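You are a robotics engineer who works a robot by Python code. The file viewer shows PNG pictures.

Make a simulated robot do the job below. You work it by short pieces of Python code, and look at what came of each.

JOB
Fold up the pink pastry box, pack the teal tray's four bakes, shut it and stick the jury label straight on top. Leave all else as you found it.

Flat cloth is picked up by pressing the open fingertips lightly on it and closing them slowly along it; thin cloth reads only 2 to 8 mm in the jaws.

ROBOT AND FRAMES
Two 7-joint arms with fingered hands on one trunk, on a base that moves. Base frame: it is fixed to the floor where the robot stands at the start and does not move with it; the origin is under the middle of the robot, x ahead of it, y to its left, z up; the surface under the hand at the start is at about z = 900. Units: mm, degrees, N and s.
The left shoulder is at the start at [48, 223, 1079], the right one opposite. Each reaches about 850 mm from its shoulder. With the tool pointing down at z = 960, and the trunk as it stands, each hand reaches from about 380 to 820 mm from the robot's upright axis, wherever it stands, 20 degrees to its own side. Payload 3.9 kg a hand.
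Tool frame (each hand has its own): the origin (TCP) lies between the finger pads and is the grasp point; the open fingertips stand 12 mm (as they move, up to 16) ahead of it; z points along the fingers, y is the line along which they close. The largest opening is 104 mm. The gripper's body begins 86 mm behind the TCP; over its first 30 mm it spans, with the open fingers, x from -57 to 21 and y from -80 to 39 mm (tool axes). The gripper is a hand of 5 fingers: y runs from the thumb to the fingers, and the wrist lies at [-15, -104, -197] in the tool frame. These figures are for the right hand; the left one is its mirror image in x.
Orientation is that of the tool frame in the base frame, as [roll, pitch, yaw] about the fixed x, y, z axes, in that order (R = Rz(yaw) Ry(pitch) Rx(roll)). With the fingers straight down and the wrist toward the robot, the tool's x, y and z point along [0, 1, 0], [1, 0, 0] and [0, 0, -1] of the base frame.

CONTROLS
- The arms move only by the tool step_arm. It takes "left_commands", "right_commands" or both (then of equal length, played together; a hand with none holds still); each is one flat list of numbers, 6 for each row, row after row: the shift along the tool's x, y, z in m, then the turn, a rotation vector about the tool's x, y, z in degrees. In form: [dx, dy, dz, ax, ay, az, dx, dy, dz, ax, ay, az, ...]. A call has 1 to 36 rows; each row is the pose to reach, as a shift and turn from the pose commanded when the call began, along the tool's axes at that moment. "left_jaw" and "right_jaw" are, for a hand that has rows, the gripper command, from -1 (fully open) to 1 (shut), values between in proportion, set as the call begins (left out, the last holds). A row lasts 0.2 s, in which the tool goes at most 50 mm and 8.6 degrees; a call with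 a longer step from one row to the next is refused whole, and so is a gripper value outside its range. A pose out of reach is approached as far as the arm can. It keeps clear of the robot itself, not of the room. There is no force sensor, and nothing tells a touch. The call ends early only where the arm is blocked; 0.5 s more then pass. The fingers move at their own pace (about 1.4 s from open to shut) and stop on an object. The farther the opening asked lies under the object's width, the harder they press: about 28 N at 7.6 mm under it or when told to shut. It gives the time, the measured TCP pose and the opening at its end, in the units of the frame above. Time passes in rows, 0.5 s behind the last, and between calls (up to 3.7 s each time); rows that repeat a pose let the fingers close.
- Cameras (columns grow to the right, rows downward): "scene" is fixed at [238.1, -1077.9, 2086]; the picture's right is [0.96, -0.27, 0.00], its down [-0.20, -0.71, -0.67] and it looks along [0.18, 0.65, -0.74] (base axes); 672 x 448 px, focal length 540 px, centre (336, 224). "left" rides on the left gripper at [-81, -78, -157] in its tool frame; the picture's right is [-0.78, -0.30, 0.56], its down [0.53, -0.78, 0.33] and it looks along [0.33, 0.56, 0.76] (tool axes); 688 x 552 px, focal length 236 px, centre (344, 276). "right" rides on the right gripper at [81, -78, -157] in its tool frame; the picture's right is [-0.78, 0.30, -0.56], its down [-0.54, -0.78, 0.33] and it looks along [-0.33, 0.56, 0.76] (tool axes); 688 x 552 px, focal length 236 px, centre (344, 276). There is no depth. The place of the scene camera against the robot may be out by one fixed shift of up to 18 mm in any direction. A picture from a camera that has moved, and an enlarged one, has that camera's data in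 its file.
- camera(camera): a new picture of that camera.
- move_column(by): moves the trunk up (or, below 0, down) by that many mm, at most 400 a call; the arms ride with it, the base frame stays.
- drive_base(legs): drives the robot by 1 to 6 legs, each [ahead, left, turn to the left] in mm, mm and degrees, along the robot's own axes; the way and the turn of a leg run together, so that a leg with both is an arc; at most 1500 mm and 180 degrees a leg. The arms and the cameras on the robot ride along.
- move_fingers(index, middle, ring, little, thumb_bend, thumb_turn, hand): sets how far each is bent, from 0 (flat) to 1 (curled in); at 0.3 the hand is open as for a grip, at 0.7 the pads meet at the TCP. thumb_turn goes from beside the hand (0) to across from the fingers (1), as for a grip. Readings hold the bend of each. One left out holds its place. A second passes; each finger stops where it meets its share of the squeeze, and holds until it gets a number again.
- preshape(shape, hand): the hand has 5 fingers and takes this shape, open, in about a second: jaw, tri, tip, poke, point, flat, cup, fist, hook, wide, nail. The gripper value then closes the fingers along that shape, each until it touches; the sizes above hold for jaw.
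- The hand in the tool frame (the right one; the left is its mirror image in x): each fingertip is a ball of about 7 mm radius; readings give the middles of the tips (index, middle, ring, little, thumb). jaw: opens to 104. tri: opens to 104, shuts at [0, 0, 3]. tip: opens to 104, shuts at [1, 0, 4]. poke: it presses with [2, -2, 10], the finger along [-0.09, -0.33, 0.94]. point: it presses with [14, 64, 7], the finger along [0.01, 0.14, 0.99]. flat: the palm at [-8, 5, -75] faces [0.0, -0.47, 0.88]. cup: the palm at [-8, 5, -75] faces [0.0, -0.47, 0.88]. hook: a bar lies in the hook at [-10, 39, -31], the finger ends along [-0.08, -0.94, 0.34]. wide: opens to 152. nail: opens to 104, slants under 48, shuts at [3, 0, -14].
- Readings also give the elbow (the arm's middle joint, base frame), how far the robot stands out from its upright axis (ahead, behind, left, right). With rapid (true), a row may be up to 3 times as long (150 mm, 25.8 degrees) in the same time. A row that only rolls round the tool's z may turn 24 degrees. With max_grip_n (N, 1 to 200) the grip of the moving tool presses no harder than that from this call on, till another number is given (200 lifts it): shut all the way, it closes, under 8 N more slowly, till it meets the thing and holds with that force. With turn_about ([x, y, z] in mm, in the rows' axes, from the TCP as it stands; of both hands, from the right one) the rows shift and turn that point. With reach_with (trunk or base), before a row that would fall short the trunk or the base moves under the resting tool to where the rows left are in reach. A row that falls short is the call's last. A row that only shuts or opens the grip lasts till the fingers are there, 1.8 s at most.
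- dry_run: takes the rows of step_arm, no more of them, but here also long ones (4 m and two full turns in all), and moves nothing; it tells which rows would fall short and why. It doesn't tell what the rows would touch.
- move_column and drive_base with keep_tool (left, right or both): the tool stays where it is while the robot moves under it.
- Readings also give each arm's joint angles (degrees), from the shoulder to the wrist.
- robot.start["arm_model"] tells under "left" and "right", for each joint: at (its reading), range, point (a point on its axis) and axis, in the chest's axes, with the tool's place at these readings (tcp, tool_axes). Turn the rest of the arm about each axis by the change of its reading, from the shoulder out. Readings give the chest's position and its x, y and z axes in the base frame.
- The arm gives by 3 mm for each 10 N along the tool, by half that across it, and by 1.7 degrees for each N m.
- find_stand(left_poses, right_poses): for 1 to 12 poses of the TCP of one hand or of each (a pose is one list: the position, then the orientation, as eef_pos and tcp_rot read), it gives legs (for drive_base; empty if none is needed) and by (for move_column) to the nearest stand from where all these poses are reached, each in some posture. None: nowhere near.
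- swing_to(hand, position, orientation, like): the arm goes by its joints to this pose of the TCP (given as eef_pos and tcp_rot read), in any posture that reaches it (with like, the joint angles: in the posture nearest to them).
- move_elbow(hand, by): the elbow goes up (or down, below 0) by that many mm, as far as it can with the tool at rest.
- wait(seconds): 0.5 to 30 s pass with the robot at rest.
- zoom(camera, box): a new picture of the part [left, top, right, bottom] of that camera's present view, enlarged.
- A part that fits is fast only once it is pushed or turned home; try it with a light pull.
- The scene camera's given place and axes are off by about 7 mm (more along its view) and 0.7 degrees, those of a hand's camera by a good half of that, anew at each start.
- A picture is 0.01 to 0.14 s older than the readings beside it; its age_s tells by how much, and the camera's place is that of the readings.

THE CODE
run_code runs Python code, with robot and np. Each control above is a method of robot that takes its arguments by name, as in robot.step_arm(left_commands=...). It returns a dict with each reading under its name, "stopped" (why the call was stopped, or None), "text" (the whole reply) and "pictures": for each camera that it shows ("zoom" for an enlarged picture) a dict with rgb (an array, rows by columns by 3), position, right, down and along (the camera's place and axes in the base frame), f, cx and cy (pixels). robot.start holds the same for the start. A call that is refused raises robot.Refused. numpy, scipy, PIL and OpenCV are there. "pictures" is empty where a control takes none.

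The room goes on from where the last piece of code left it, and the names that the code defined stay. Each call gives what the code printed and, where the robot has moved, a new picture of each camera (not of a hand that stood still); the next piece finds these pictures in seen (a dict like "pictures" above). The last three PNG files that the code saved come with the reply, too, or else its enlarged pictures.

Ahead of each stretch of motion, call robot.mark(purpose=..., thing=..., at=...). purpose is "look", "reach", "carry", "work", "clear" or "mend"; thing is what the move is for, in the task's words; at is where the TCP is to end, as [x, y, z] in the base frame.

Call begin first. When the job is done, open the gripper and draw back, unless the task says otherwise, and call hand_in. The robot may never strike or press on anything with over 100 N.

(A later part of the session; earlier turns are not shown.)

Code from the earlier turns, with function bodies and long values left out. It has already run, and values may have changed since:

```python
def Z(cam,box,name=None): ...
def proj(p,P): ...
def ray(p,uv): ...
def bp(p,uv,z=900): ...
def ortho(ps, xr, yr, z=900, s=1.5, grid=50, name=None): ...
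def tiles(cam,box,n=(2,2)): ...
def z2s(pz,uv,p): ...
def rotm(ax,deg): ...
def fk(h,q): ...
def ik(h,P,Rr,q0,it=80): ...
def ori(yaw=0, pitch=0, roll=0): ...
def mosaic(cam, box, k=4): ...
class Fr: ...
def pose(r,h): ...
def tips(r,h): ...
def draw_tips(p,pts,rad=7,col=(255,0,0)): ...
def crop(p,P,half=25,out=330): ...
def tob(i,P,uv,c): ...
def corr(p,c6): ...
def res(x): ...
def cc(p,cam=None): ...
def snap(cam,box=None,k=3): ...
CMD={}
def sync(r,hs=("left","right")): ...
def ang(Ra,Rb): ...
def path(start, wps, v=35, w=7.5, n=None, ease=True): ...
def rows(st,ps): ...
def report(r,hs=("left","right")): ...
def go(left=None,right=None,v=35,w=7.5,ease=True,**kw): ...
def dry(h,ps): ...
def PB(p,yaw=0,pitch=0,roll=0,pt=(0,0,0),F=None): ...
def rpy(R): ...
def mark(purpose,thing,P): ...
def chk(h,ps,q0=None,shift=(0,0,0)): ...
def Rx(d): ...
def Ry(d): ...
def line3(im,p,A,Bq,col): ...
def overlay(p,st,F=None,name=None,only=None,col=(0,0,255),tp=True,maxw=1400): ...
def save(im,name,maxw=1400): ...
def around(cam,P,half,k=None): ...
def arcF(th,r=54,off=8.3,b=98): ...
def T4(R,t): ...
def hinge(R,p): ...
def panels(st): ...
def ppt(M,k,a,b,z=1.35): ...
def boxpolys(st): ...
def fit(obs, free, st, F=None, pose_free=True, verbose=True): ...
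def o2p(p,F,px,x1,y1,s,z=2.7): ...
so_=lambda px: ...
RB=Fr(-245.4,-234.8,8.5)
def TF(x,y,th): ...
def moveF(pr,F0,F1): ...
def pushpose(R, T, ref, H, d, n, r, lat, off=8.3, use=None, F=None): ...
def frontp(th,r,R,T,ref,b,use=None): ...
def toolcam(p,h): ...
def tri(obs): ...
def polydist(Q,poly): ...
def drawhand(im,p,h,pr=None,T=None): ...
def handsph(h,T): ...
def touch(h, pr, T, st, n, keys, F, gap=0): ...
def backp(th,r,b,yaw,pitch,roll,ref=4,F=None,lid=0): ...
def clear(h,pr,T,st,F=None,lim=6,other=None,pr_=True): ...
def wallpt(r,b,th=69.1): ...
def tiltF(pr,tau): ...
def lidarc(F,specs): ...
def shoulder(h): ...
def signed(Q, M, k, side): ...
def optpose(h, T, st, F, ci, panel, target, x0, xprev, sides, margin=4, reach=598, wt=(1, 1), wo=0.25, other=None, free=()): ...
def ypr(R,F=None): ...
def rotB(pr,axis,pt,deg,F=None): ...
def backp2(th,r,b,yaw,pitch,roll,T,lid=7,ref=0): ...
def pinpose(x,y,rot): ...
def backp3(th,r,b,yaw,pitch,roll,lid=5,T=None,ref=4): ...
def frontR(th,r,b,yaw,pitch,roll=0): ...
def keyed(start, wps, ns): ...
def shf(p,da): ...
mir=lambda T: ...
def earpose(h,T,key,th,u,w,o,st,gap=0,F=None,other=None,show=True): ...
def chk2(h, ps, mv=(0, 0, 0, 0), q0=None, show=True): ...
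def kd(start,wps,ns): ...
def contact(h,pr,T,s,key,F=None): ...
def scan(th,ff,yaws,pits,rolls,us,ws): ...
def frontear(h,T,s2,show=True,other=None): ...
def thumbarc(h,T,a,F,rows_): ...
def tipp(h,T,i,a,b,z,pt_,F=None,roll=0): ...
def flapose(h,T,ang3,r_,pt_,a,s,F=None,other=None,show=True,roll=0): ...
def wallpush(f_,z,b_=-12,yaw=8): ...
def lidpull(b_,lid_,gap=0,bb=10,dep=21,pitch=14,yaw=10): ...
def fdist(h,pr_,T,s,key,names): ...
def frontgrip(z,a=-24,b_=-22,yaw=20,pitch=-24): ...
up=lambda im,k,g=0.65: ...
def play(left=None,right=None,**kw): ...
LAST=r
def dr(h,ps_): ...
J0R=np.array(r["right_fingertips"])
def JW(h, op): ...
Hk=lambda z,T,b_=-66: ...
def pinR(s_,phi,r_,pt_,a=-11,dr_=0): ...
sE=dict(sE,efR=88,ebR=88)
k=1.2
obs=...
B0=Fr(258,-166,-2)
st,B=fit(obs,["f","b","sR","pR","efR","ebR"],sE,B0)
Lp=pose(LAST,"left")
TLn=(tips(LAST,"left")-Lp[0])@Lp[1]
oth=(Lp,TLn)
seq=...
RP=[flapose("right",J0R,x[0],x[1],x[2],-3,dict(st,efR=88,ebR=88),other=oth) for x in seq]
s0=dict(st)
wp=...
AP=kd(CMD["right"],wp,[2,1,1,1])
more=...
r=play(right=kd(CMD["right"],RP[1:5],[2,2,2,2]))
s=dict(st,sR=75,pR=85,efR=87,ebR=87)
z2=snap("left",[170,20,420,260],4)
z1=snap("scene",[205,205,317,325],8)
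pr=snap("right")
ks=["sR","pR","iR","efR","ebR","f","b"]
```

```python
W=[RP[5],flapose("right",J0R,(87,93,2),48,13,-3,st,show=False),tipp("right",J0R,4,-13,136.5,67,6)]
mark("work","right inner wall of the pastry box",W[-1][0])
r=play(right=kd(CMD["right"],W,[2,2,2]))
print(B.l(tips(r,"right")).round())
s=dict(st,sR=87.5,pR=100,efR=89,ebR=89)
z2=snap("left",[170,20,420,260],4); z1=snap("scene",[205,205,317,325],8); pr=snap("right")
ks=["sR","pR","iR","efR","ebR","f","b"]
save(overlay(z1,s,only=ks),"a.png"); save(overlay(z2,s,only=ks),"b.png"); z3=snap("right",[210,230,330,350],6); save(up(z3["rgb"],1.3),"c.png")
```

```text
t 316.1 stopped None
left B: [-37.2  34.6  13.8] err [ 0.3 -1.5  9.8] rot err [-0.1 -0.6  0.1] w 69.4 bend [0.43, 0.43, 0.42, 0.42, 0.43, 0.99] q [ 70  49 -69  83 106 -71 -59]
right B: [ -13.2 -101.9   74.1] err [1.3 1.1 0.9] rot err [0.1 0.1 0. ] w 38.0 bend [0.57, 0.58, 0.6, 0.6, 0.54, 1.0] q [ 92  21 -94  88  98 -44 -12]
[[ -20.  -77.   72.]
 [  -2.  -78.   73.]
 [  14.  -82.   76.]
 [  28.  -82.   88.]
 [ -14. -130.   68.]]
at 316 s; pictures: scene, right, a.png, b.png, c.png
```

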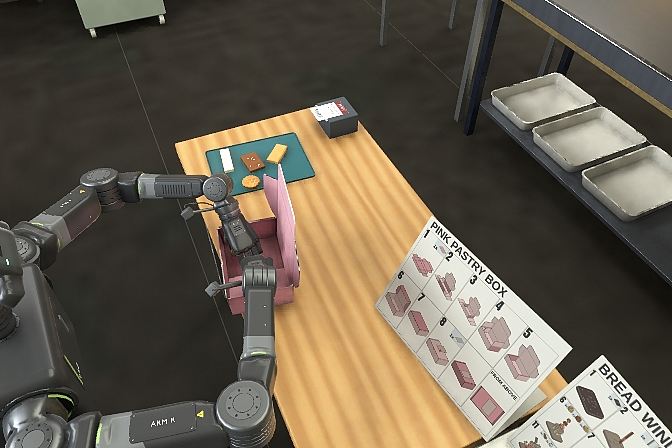

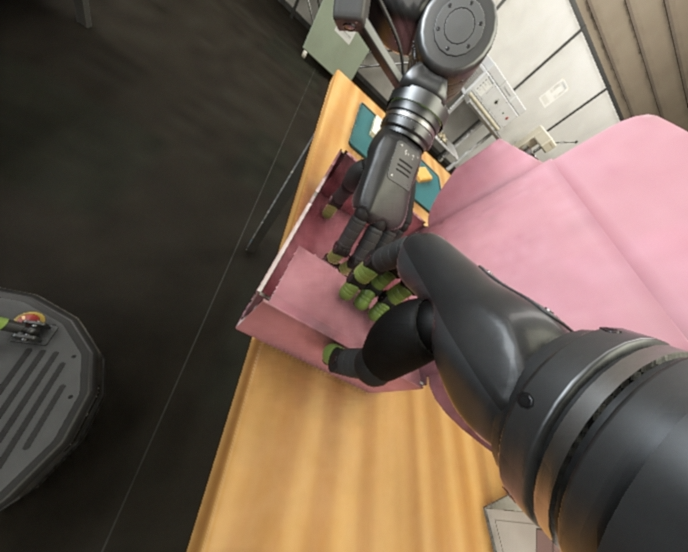

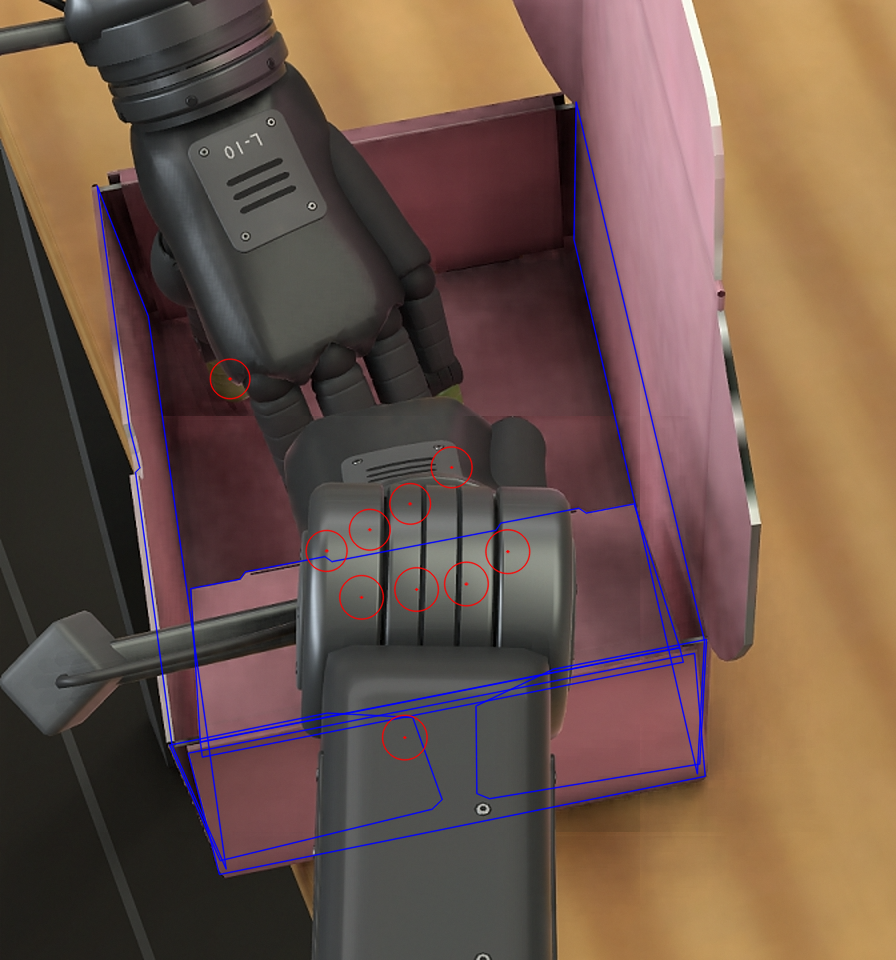

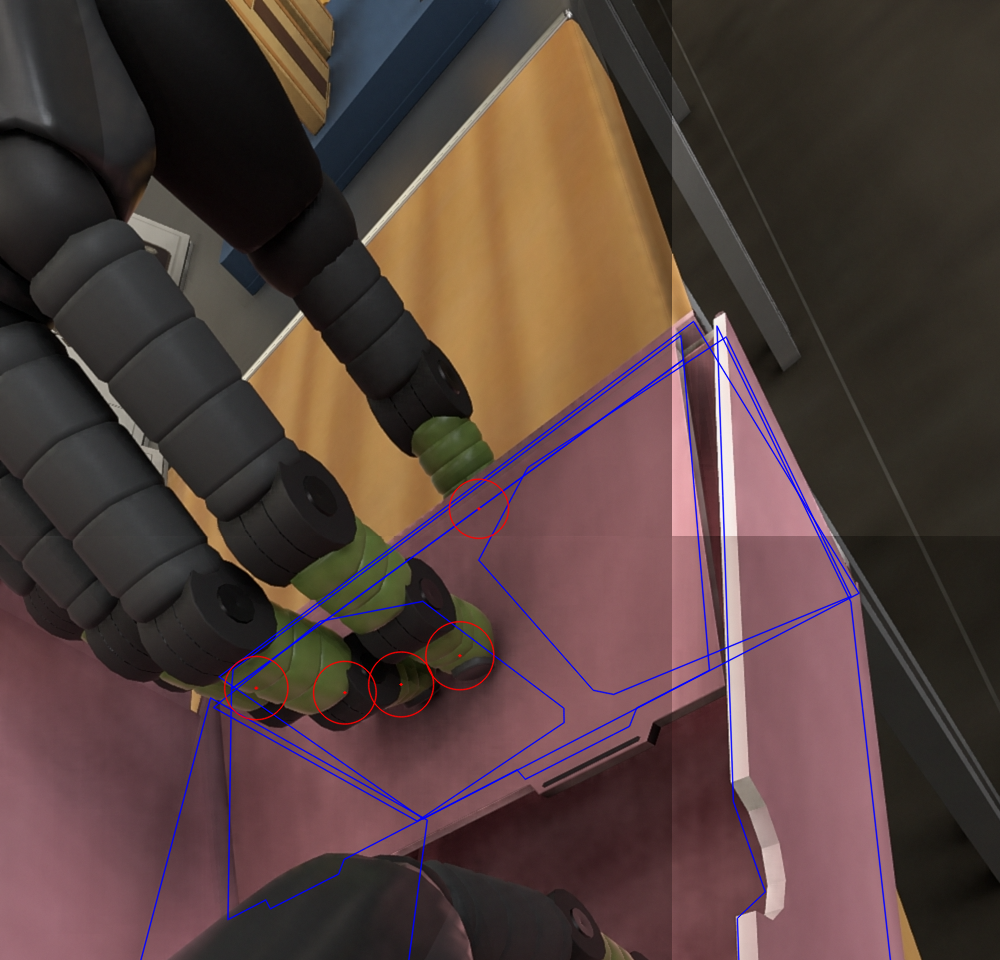

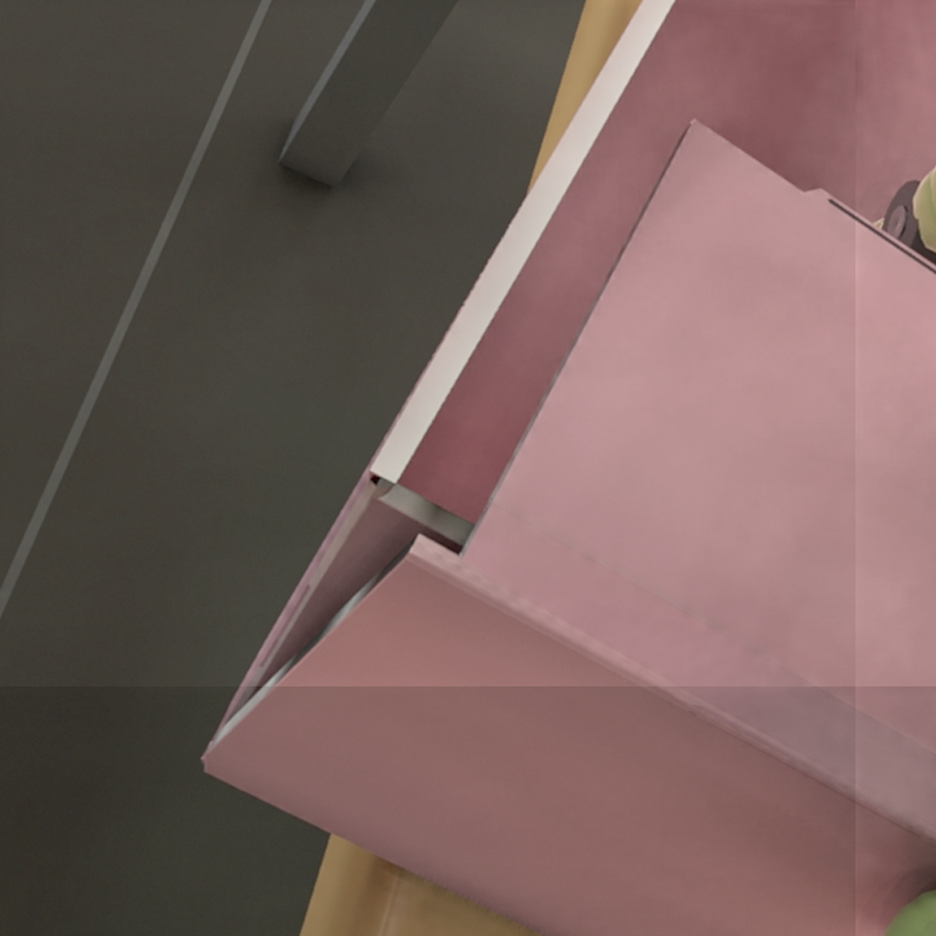

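```python
k=1.3
obs=[(z2,(695,315),"sR",-80,-197,-1.35),(z2,(725,687),"iR",-73,-273.7,0),(z2,(650,748),"iR",-55,-276.7,0),(z2,(540,793),"iR",-29,-276.7,0),(z2,(722,314),"f",-151.7,-120.6,0),
(z3,(412,548/1),"sR",-80,-197,-1.35),(z3,(204,766),"sR",-80,-123.5,-1.35),(z3,(693,122),"iR",-73,-273.7,-1.35),(z3,(375,473),"f",-151.7,-120.6,-1)]
obs=[(o[0],(o[1][0]/k,o[1][1]/k))+o[2:] if o[0] is z3 else o for o in obs]
s,G=fit(obs,["sR","pR","f"],s,B,pose_free=False)
s2,G=fit(obs[5:],["sR","pR","f"],s,B,pose_free=False)
s2,G=fit(obs[:5],["sR","pR","f"],s,B,pose_free=False)
save(up(overlay(z3,s,only=ks),1.3),"c.png")
z4=snap("right",[380,340,460,420],6); save(np.hstack([up(z4["rgb"],1.5),up(overlay(z4,s,only=ks),1.5)]),"a.png",1600)
r0=robot.camera(camera="left"); print(LAST["text"][:900])
```

```text
pose [ 269.5 -160.3] -1.5 {'sR': 88.6, 'pR': 104.0, 'f': 84.7} res [-0.2  0.5  0.1  0.4 -0.4 -0.8  0.9  0.3  0.   1.7 -0.1  0.6 -0.8 -0.4  0.5 -0.3 -0.6 -0.7]
pose [ 269.5 -160.3] -1.5 {'sR': 89.1, 'pR': 104.5, 'f': 85.4} res [ 0.2  0.1 -0.8 -0.4  0.1  0.1  0.2 -0.3]
pose [ 269.5 -160.3] -1.5 {'sR': 88.6, 'pR': 103.8, 'f': 84.1} res [-0.2  0.5 -0.   0.3 -0.6 -0.9  0.7  0.2  0.8  1.3]
t: 316.1
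left_eef_pos: [233.2, -124.7, 913.8]
left_tcp_rot: [179.7, -0.5, 17.8]
left_width: 69.4
left_shape: jaw
left_bend: [0.43, 0.43, 0.42, 0.42, 0.43, 0.99]
left_fingertips: [[-5.9, 41.6, 4.0], [10.3, 42.6, 2.7], [26.2, 42.7, -0.5], [42.1, 45.9, -13.0], [-0.2, -44.6, 2.9]]
left_joint angles: [69.8, 49.0, -68.7, 82.8, 106.4, -71.1, -59.3]
left_elbow: [-74.7, 52.6, 1103.2]
right_eef_pos: [253.6, -261.8, 974.1]
right_tcp_rot: [173.9, -0.1, 178.5]
right_width: 38.0
right_shape: jaw
right_bend: [0.57, 0.58, 0.6, 0.6, 0.54, 1.0]
right_fingertips: [[6.3, 25.0, 4.4], [-11.3, 23.5, 3.6], [-27.1, 19.9, 0.1], [-41.6, 21.5, -12.0], [0.6, -29.1, 3.3]]
right_joint angles: [91.6, 20.6, -93.9, 87.6, 98.2, -43.5, -12.1]
right_elbow: [191.5, -680.7, 1178.6]
right joints allow a turn about the tool's z of: [190.0, -90.0]
trunk travel left (down, up): [-299.0, 92.0]
robot x, y, heading: [-202.4, -444.4,
at 316 s; pictures: c.png, a.png
```

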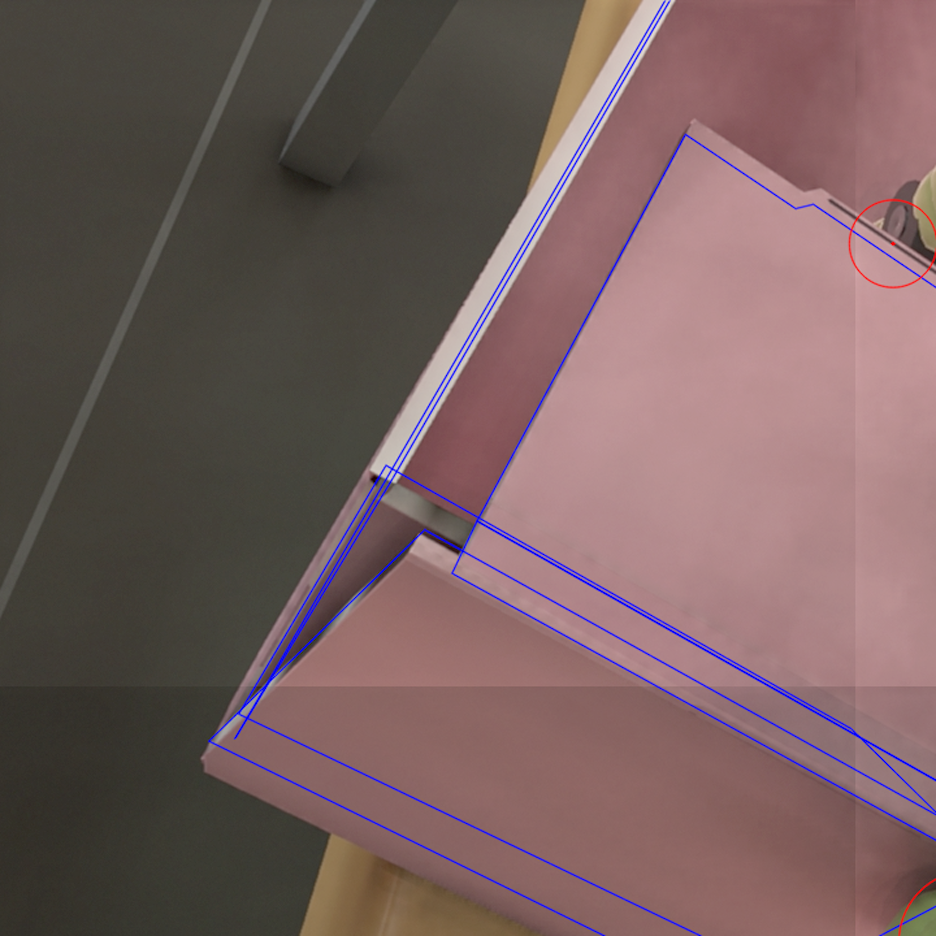

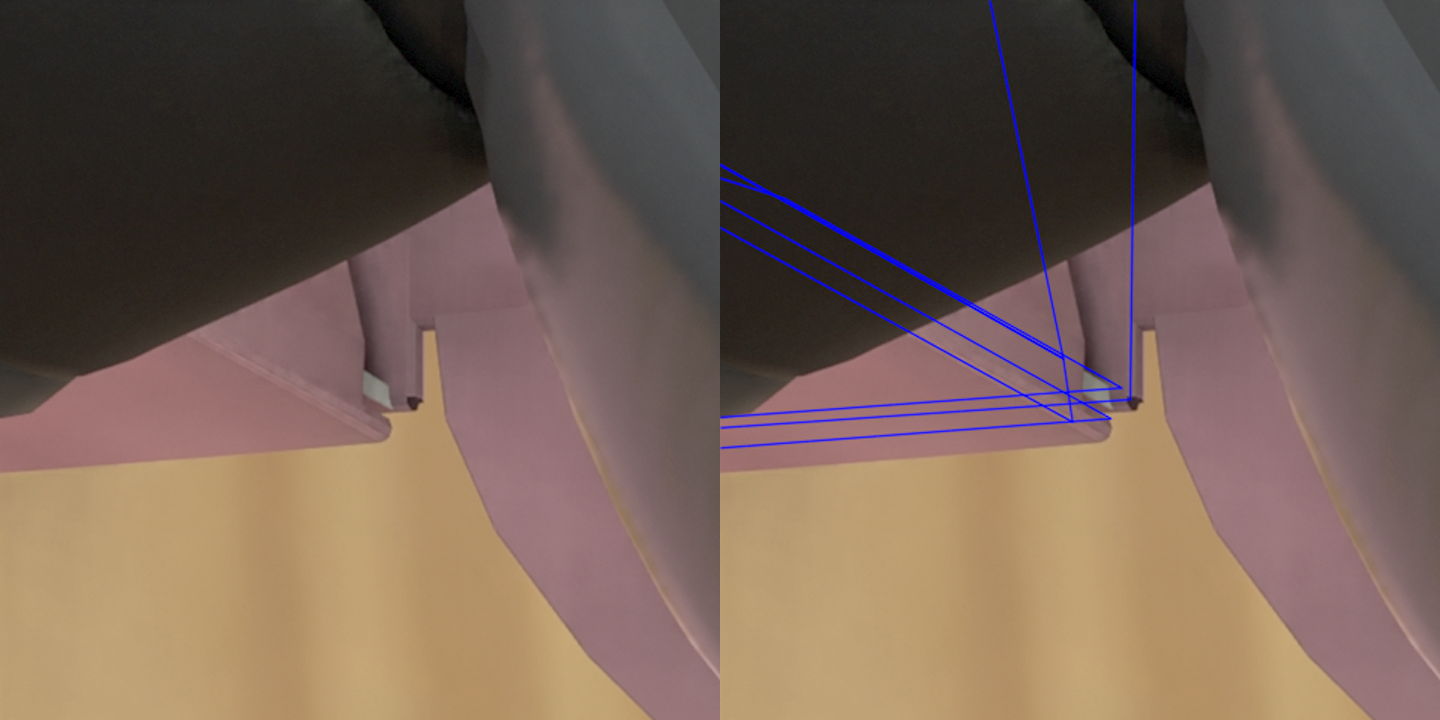

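```python
P1=PB([-14,-105.5,58],90,2); P2=PB([-15,-110.5,44],90,0)
mark("work","right inner wall of the pastry box",P2[0])
r=play(right=kd(CMD["right"],[P1],[3]),right_jaw=0.22)
print(B.l(tips(r,"right")).round())
if np.linalg.norm(pose(r,"right")[0]-CMD["right"][0])<6 and not r["stopped"]:
    r=play(right=kd(CMD["right"],[P2],[3]),right_jaw=0.45)
    print(B.l(tips(r,"right")).round())
s=dict(st,sR=89.5,pR=98,iR=50,efR=90,ebR=90)
z2=snap("left",[170,20,420,260],4); z1=snap("scene",[205,205,317,325],8)
save(overlay(z1,s,only=ks),"a.png"); save(overlay(z2,s,only=ks),"b.png"); z3=snap("right",[210,230,330,350],6); save(up(z3["rgb"],1.3),"c.png")
```

```text
t 317.2 stopped None
left B: [-37.3  34.8  13.8] err [ 0.2 -1.3  9.8] rot err [-0.2 -0.5  0.2] w 69.4 bend [0.43, 0.43, 0.42, 0.42, 0.43, 0.99] q [ 70  49 -69  83 106 -71 -59]
right B: [ -13.7 -104.9   58.9] err [0.3 0.6 0.9] rot err [ 0.2 -0.1 -0.1] w 41.5 bend [0.54, 0.53, 0.54, 0.54, 0.55, 1.0] q [ 92  18 -95  85  98 -46 -12]
[[ -20.  -78.   56.]
 [  -3.  -76.   57.]
 [  13.  -77.   60.]
 [  28.  -75.   72.]
 [ -14. -134.   54.]]
t 318.4 stopped None
left B: [-37.3  34.8  13.8] err [ 0.2 -1.3  9.8] rot err [-0.2 -0.5  0.2] w 69.5 bend [0.43, 0.43, 0.42, 0.42, 0.43, 0.99] q [ 70  49 -69  83 106 -71 -59]
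right B: [ -14.1 -110.1   45.3] err [0.9 0.4 1.3] rot err [ 0.3  0.1 -0.3] w 33.5 bend [0.58, 0.57, 0.6, 0.6, 0.58, 1.0] q [ 92  18 -98  85  98 -46 -11]
[[ -20.  -87.   42.]
 [  -4.  -86.   42.]
 [  14.  -90.   45.]
 [  28.  -88.   58.]
 [ -14. -131.   43.]]
at 319 s; pictures: scene, right, a.png, b.png, c.png
```

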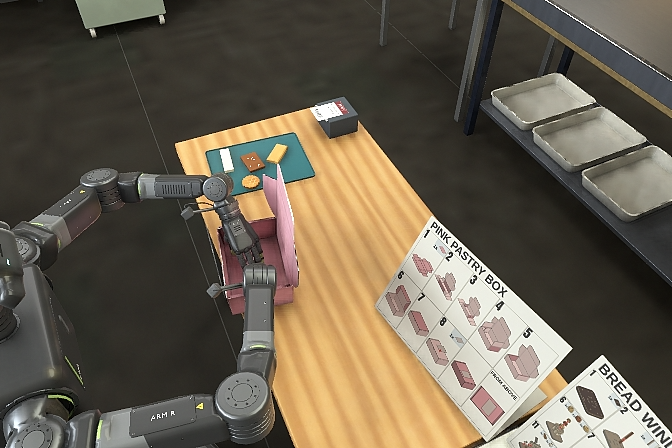

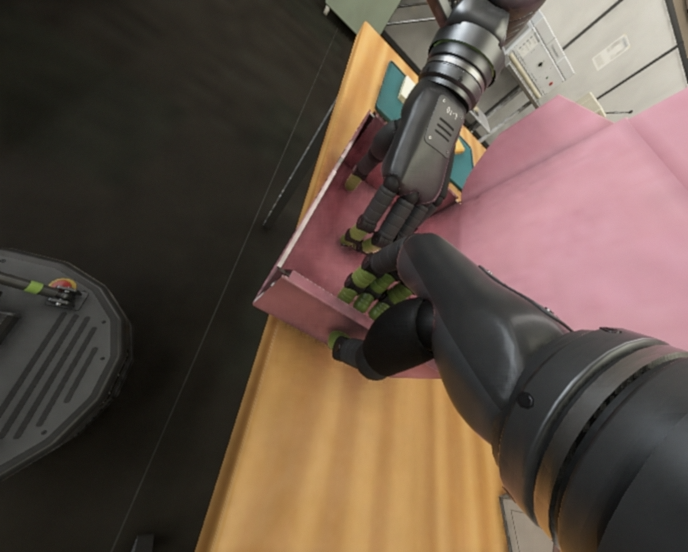

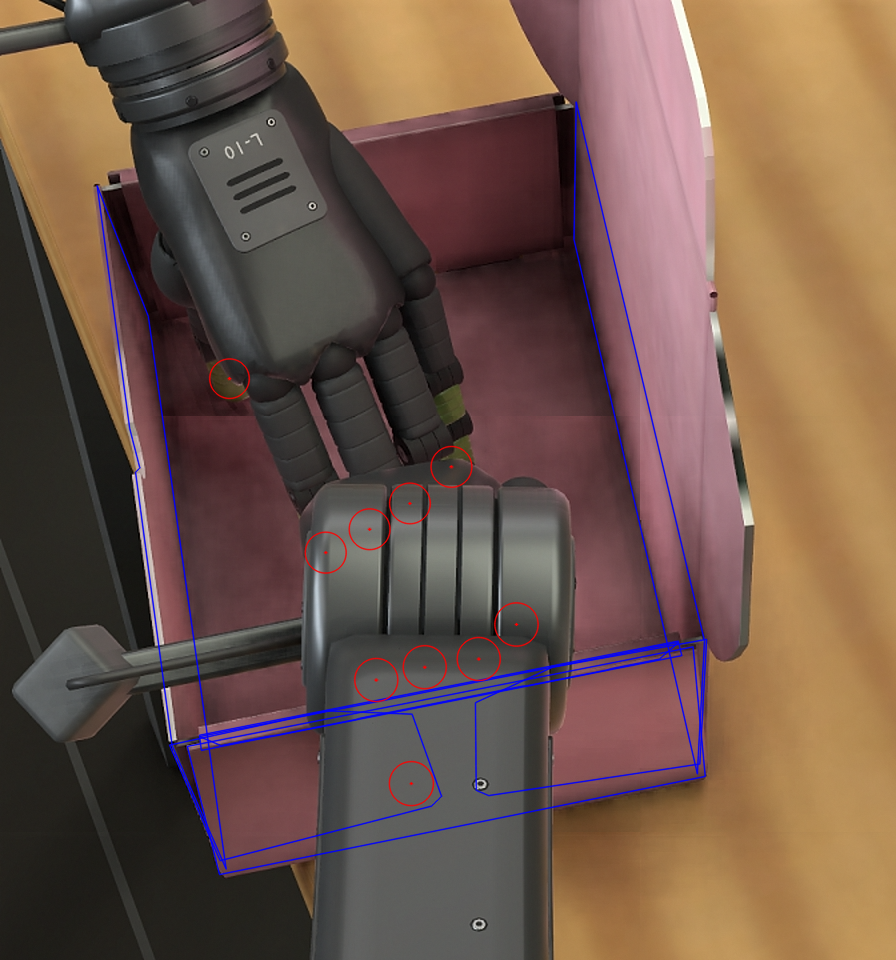

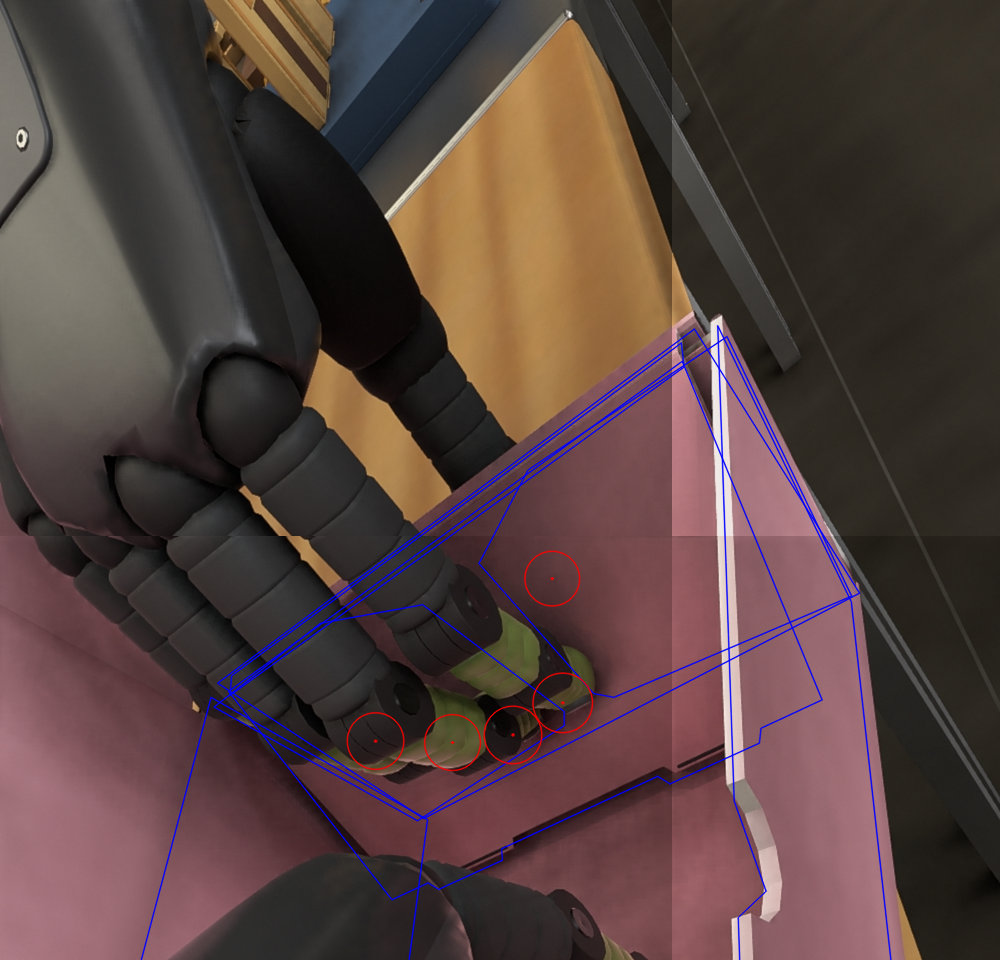

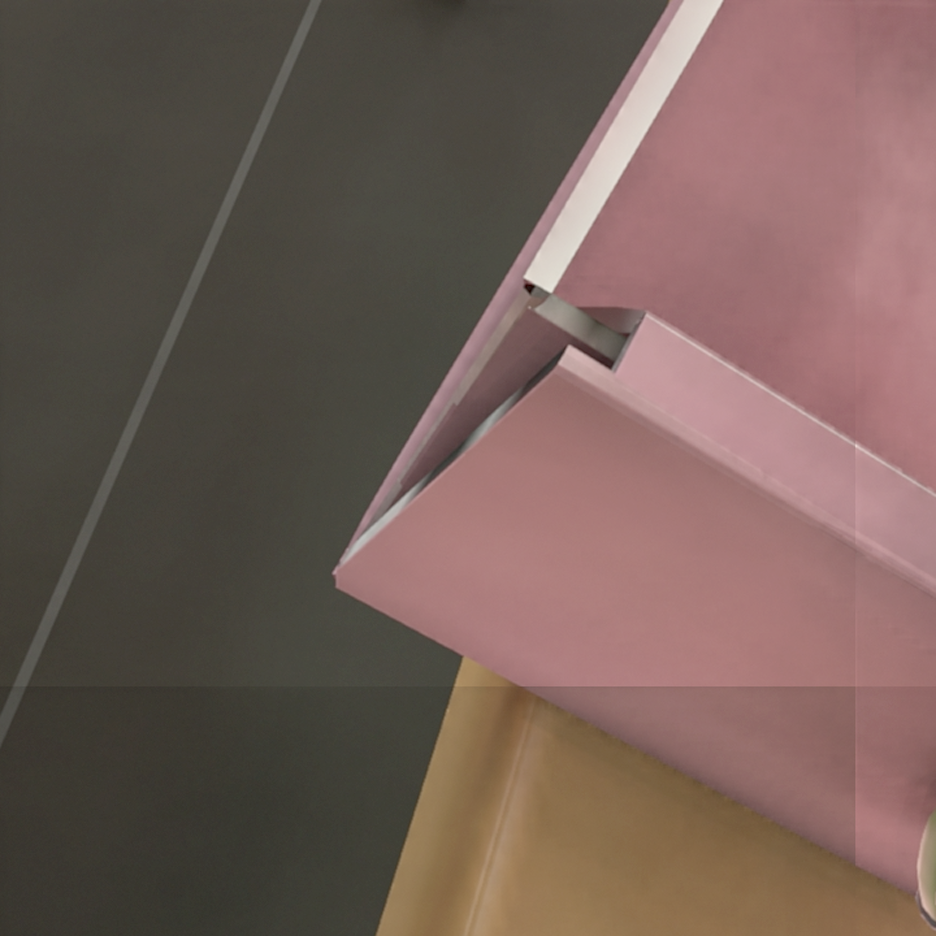

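```python
P3=PB([-14,-120.0,34],90,0)
mark("work","right inner wall of the pastry box",P3[0])
r=play(right=kd(CMD["right"],[P3],[4])+[P3]*4,right_jaw=1)
print(B.l(tips(r,"right")).round())
s=dict(st,sR=90,pR=90,iR=88,efR=90,ebR=90)
z2=snap("left",[250,150,370,260],6); z1=snap("scene",[205,205,317,325],8)
save(overlay(z1,s,only=ks),"a.png"); save(np.hstack([up(z2["rgb"],1.2,.5),up(overlay(z2,s,only=["iR"]),1.2,.5)]),"b.png",1800); z3=snap("right",[230,220,350,340],6); save(up(z3["rgb"],1.3),"c.png")
```

```text
t 321.0 stopped None
left B: [-37.6  34.9  13.8] err [-0.1 -1.2  9.8] rot err [-0.2 -0.5  0.2] w 69.5 bend [0.43, 0.43, 0.42, 0.42, 0.43, 0.99] q [ 70  49 -69  83 106 -71 -59]
right B: [ -12.7 -118.4   43. ] err [1.3 1.6 9. ] rot err [ 0.4 -0.3  0.1] w 20.1 bend [0.63, 0.63, 0.63, 0.65, 0.63, 1.0] q [ 92  19 -98  86  97 -46 -12]
[[ -19. -102.   39.]
 [  -2. -101.   41.]
 [  15. -101.   43.]
 [  30. -103.   55.]
 [ -13. -130.   43.]]
at 321 s; pictures: scene, right, a.png, b.png, c.png
```

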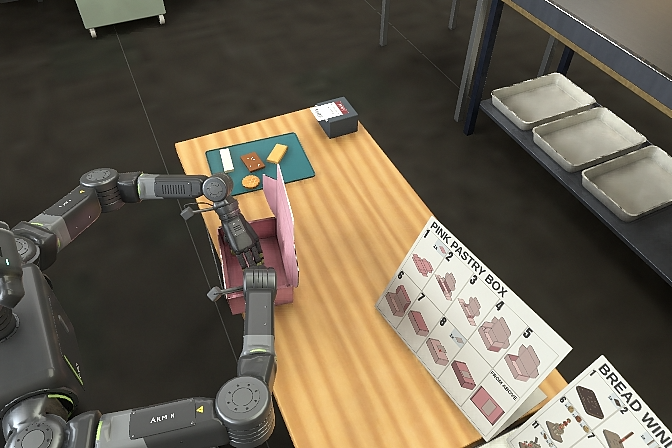

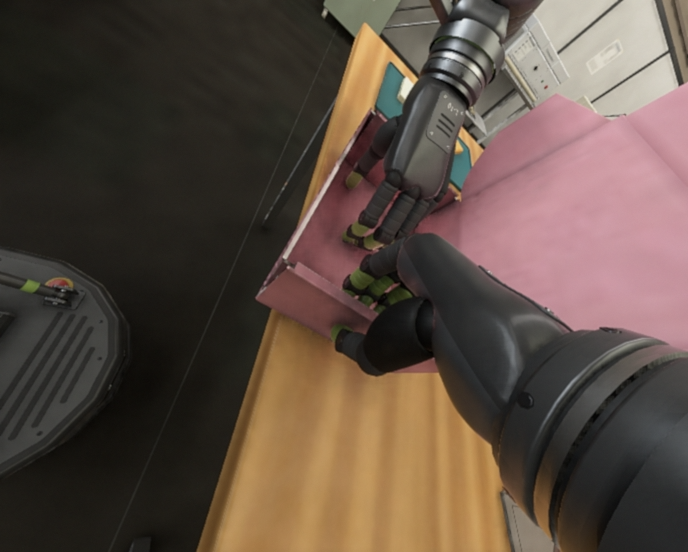

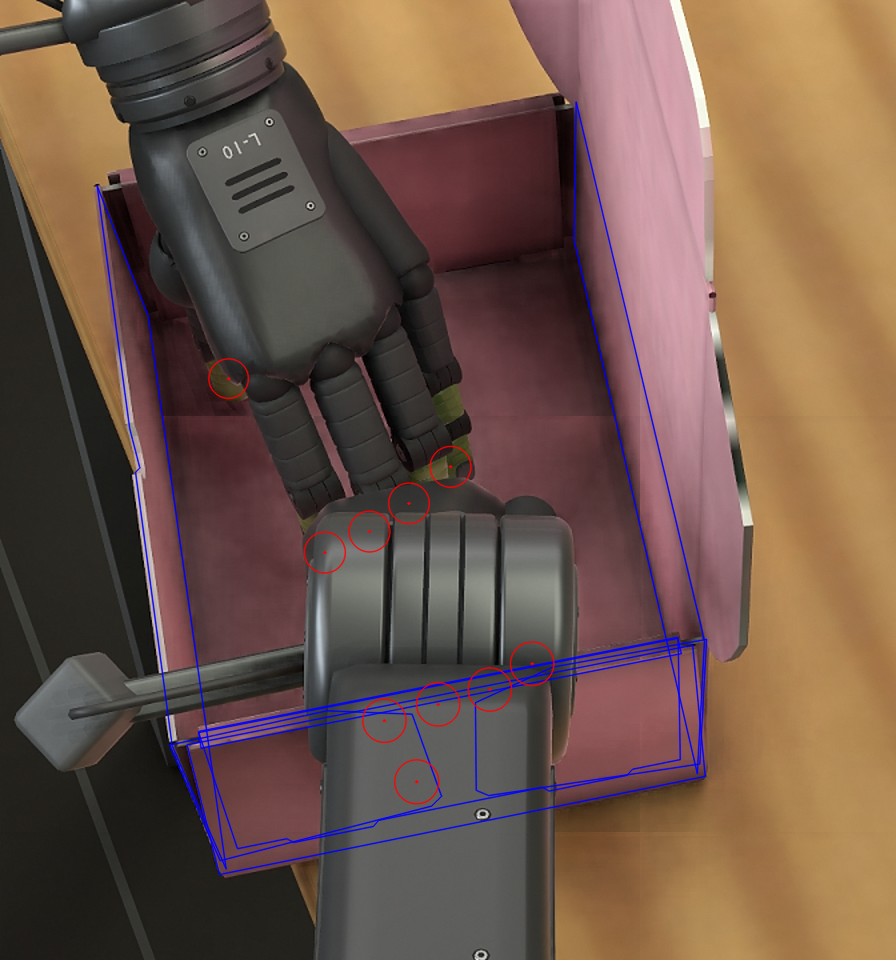

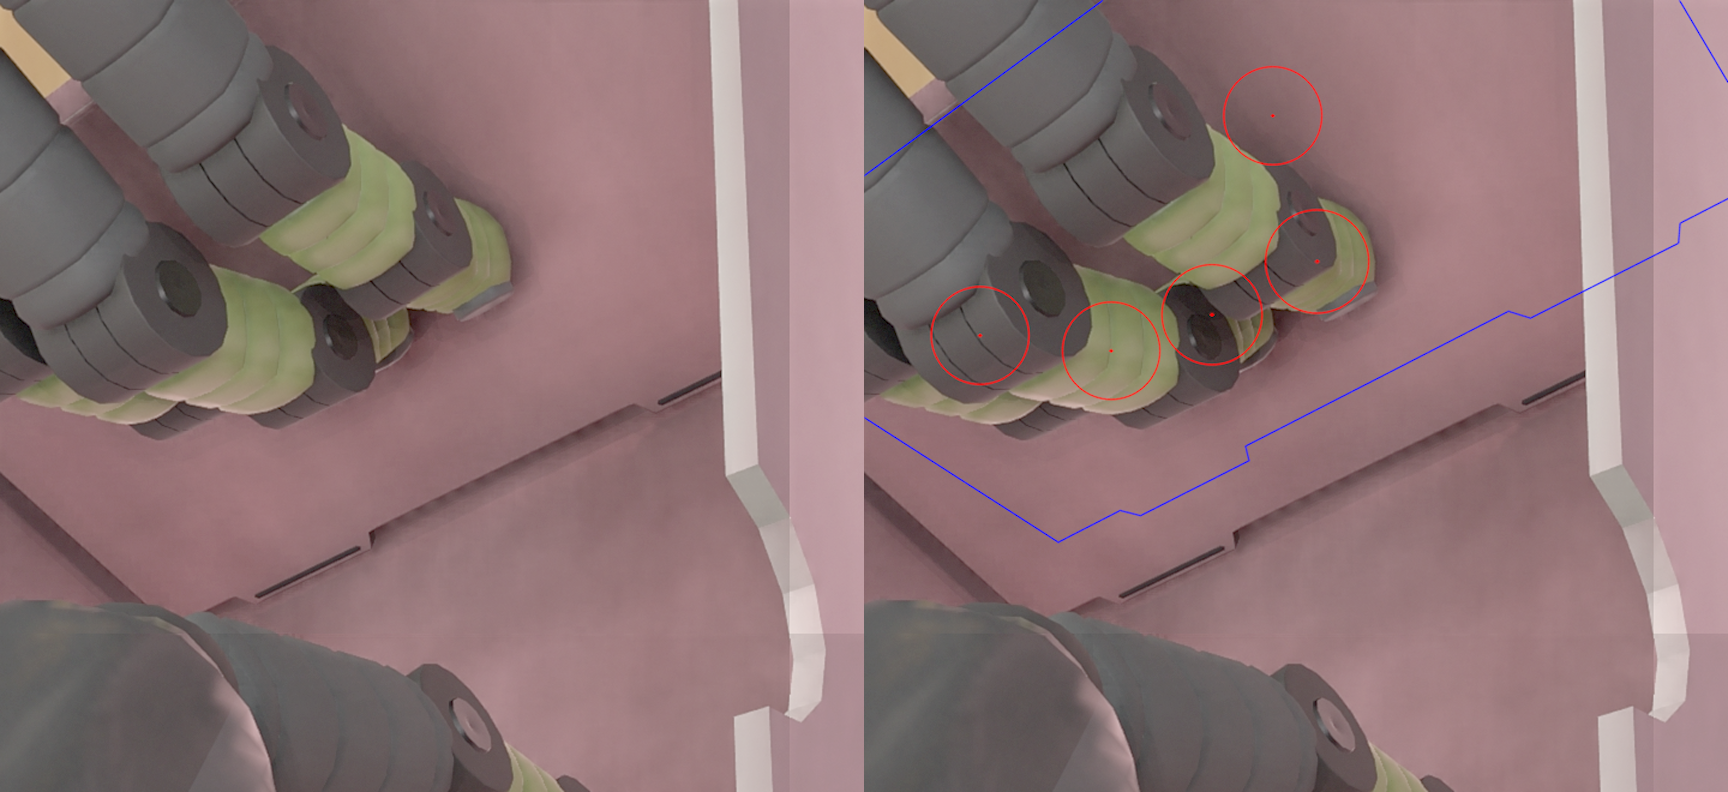

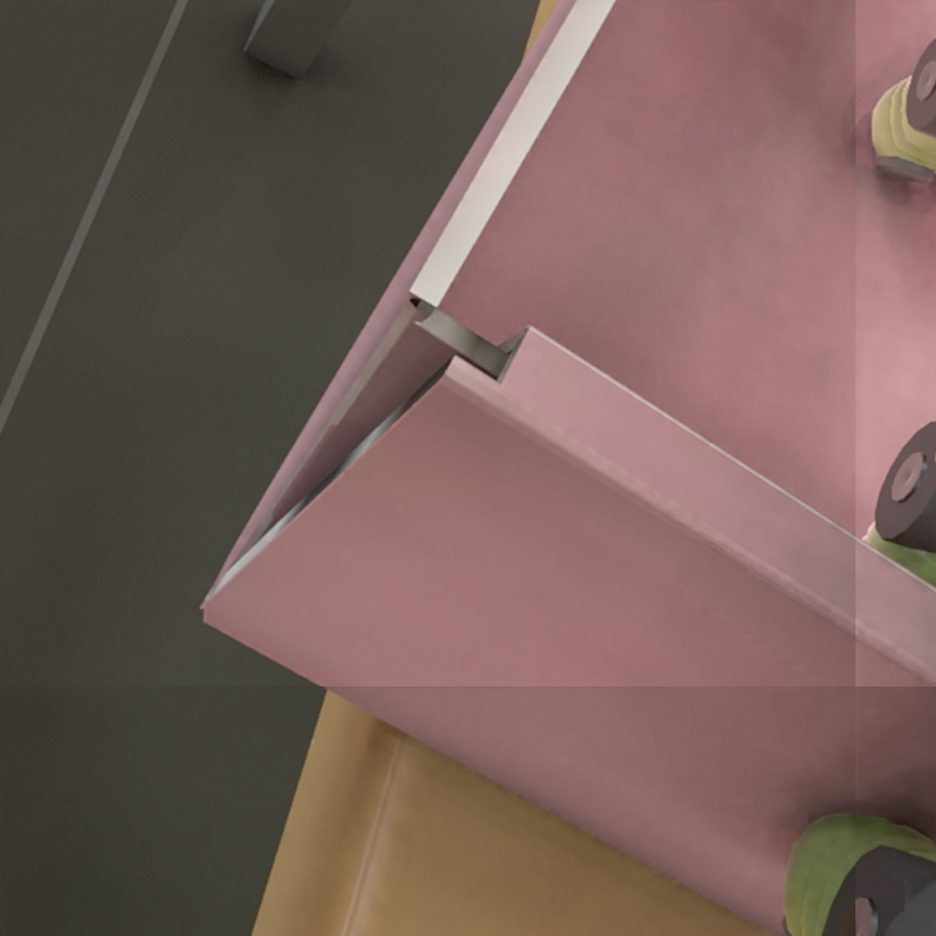

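```python
P4=PB([-14,-120.0,44],90,0)
mark("work","right inner wall of the pastry box",P4[0])
r=play(right=kd(CMD["right"],[P4],[2])+[P4]*3)
print(B.l(tips(r,"right")).round())
z2=snap("left",[250,150,370,260],6)
save(np.hstack([up(z2["rgb"],1.2,.5),up(overlay(z2,s,only=["iR"]),1.2,.5)]),"b.png",1800); z3=snap("right",[230,220,350,340],6); save(up(z3["rgb"],1.3),"c.png")
```

```text
t 322.5 stopped None
left B: [-37.   34.8  13.8] err [ 0.5 -1.3  9.8] rot err [-0.3 -0.4  0.2] w 69.5 bend [0.43, 0.43, 0.42, 0.42, 0.43, 0.99] q [ 70  49 -69  83 106 -71 -59]
right B: [ -13.8 -121.4   42.5] err [ 0.2 -1.4 -1.5] rot err [-0.2  0.1  0.1] w 13.1 bend [0.69, 0.68, 0.67, 0.68, 0.66, 1.0] q [ 92  20 -97  86  98 -46 -12]
[[ -20. -111.   41.]
 [  -3. -109.   40.]
 [  13. -108.   44.]
 [  29. -108.   55.]
 [ -14. -129.   41.]]
at 323 s; pictures: scene, right, b.png, c.png
```

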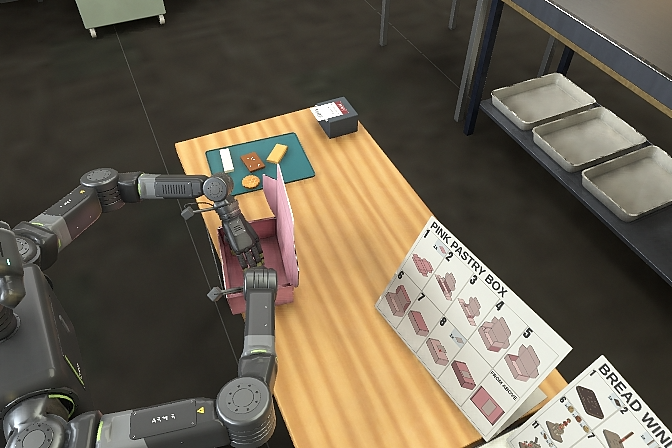

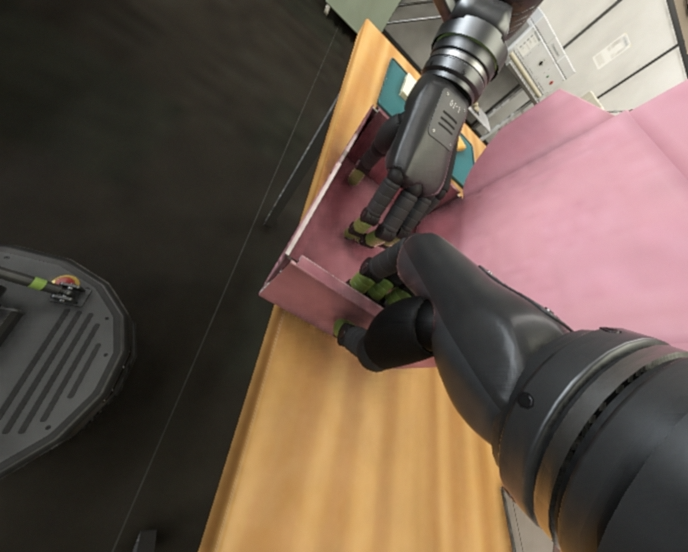

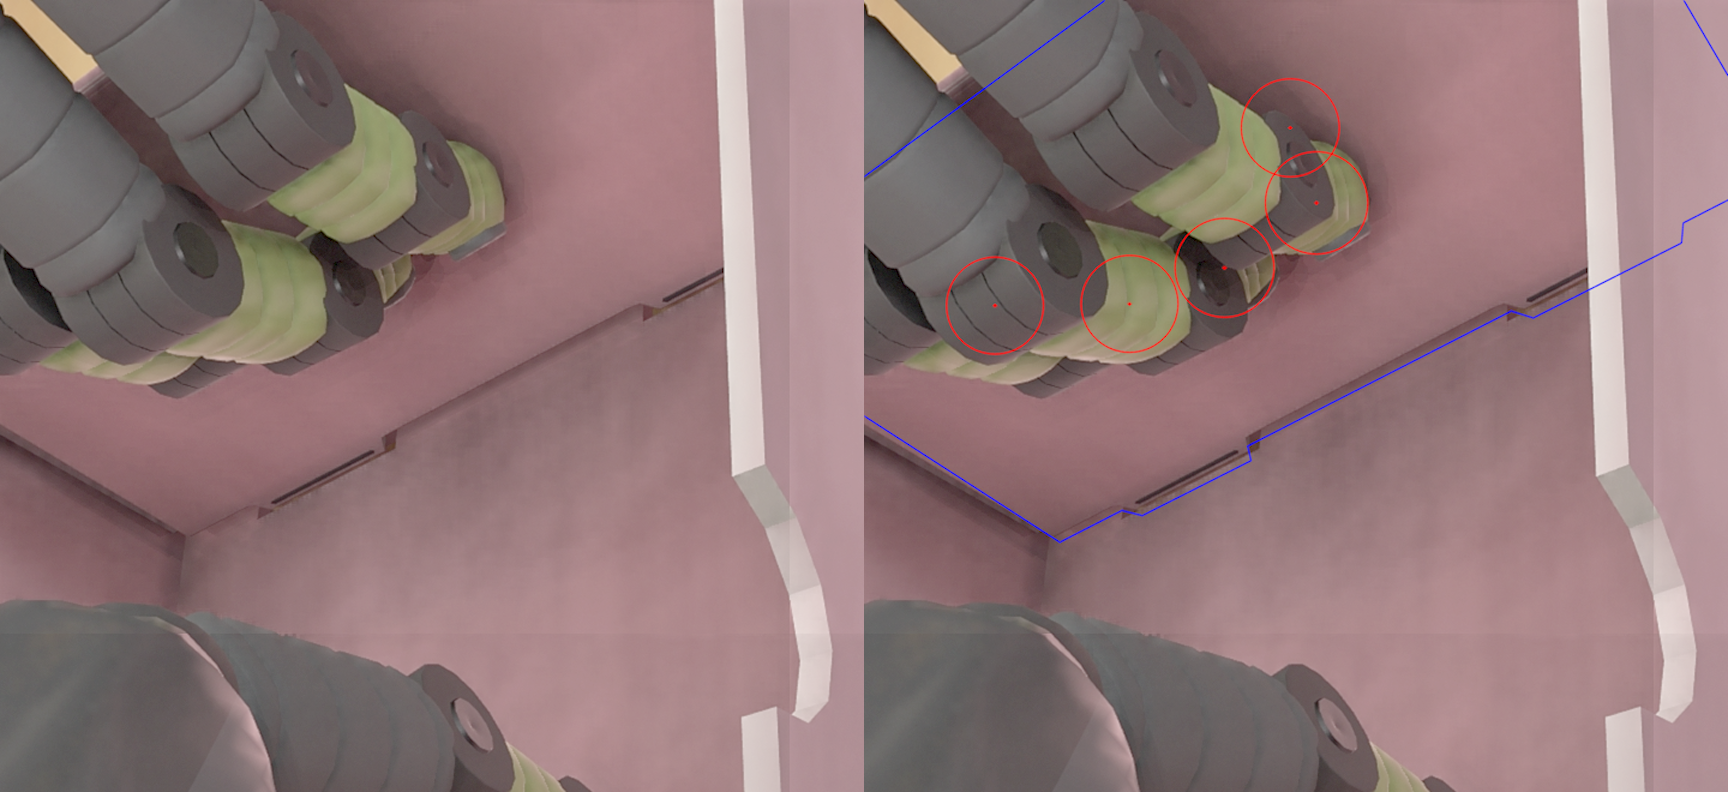

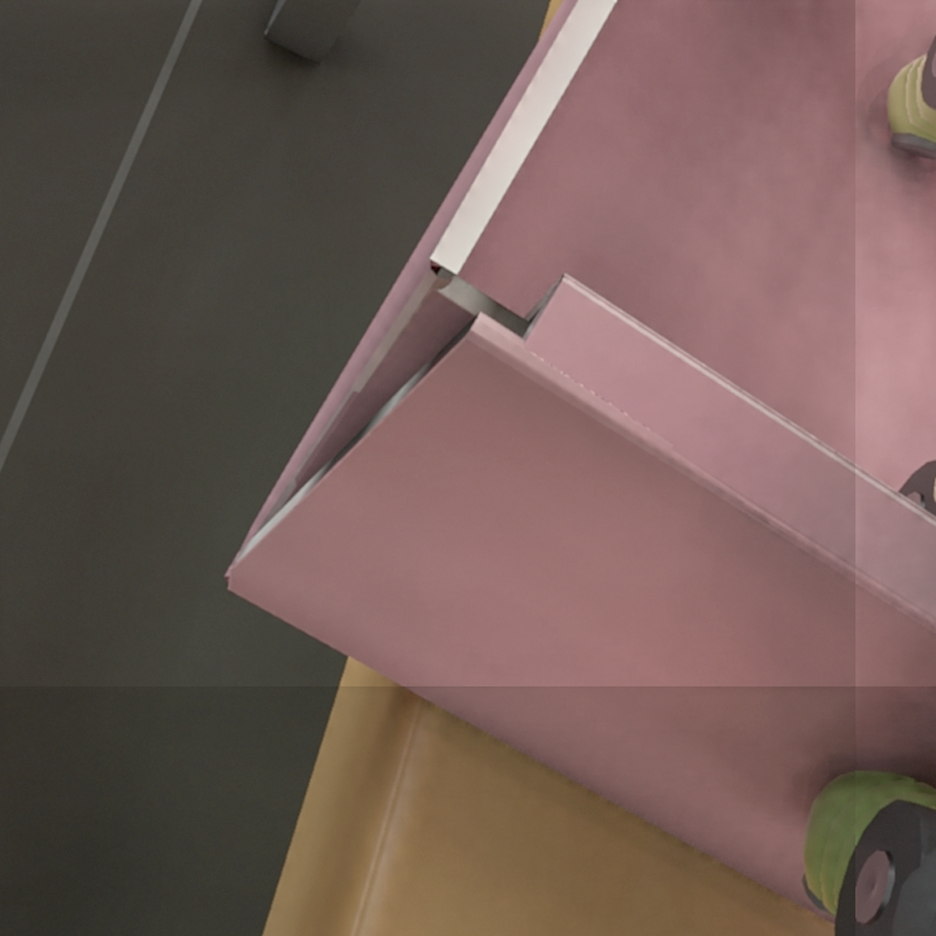

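```python
P5=PB([-14,-120.3,31],90,0)
mark("work","right inner wall of the pastry box",P5[0])
r=play(right=kd(CMD["right"],[P5],[3])+[P5]*1)
print(B.l(tips(r,"right")).round())
z2=snap("left",[250,150,370,260],6)
save(np.hstack([up(z2["rgb"],1.2,.5),up(overlay(z2,s,only=["iR"]),1.2,.5)]),"b.png",1800); z3=snap("right",[230,220,350,340],6); save(up(z3["rgb"],1.3),"c.png")
```

```text
t 323.6 stopped None
left B: [-37.6  34.6  13.8] err [-0.1 -1.5  9.8] rot err [-0.2 -0.6  0.3] w 69.5 bend [0.43, 0.43, 0.42, 0.42, 0.43, 0.99] q [ 70  49 -69  83 106 -71 -59]
right B: [ -14.2 -121.3   41.7] err [-0.2 -1.  10.7] rot err [ 0.4 -0.3  0.3] w 10.9 bend [0.7, 0.69, 0.68, 0.69, 0.67, 1.0] q [ 91  20 -97  86  97 -46 -12]
[[ -19. -111.   39.]
 [  -4. -110.   39.]
 [  13. -110.   43.]
 [  29. -110.   55.]
 [ -14. -129.   40.]]
at 324 s; pictures: scene, b.png, c.png
```

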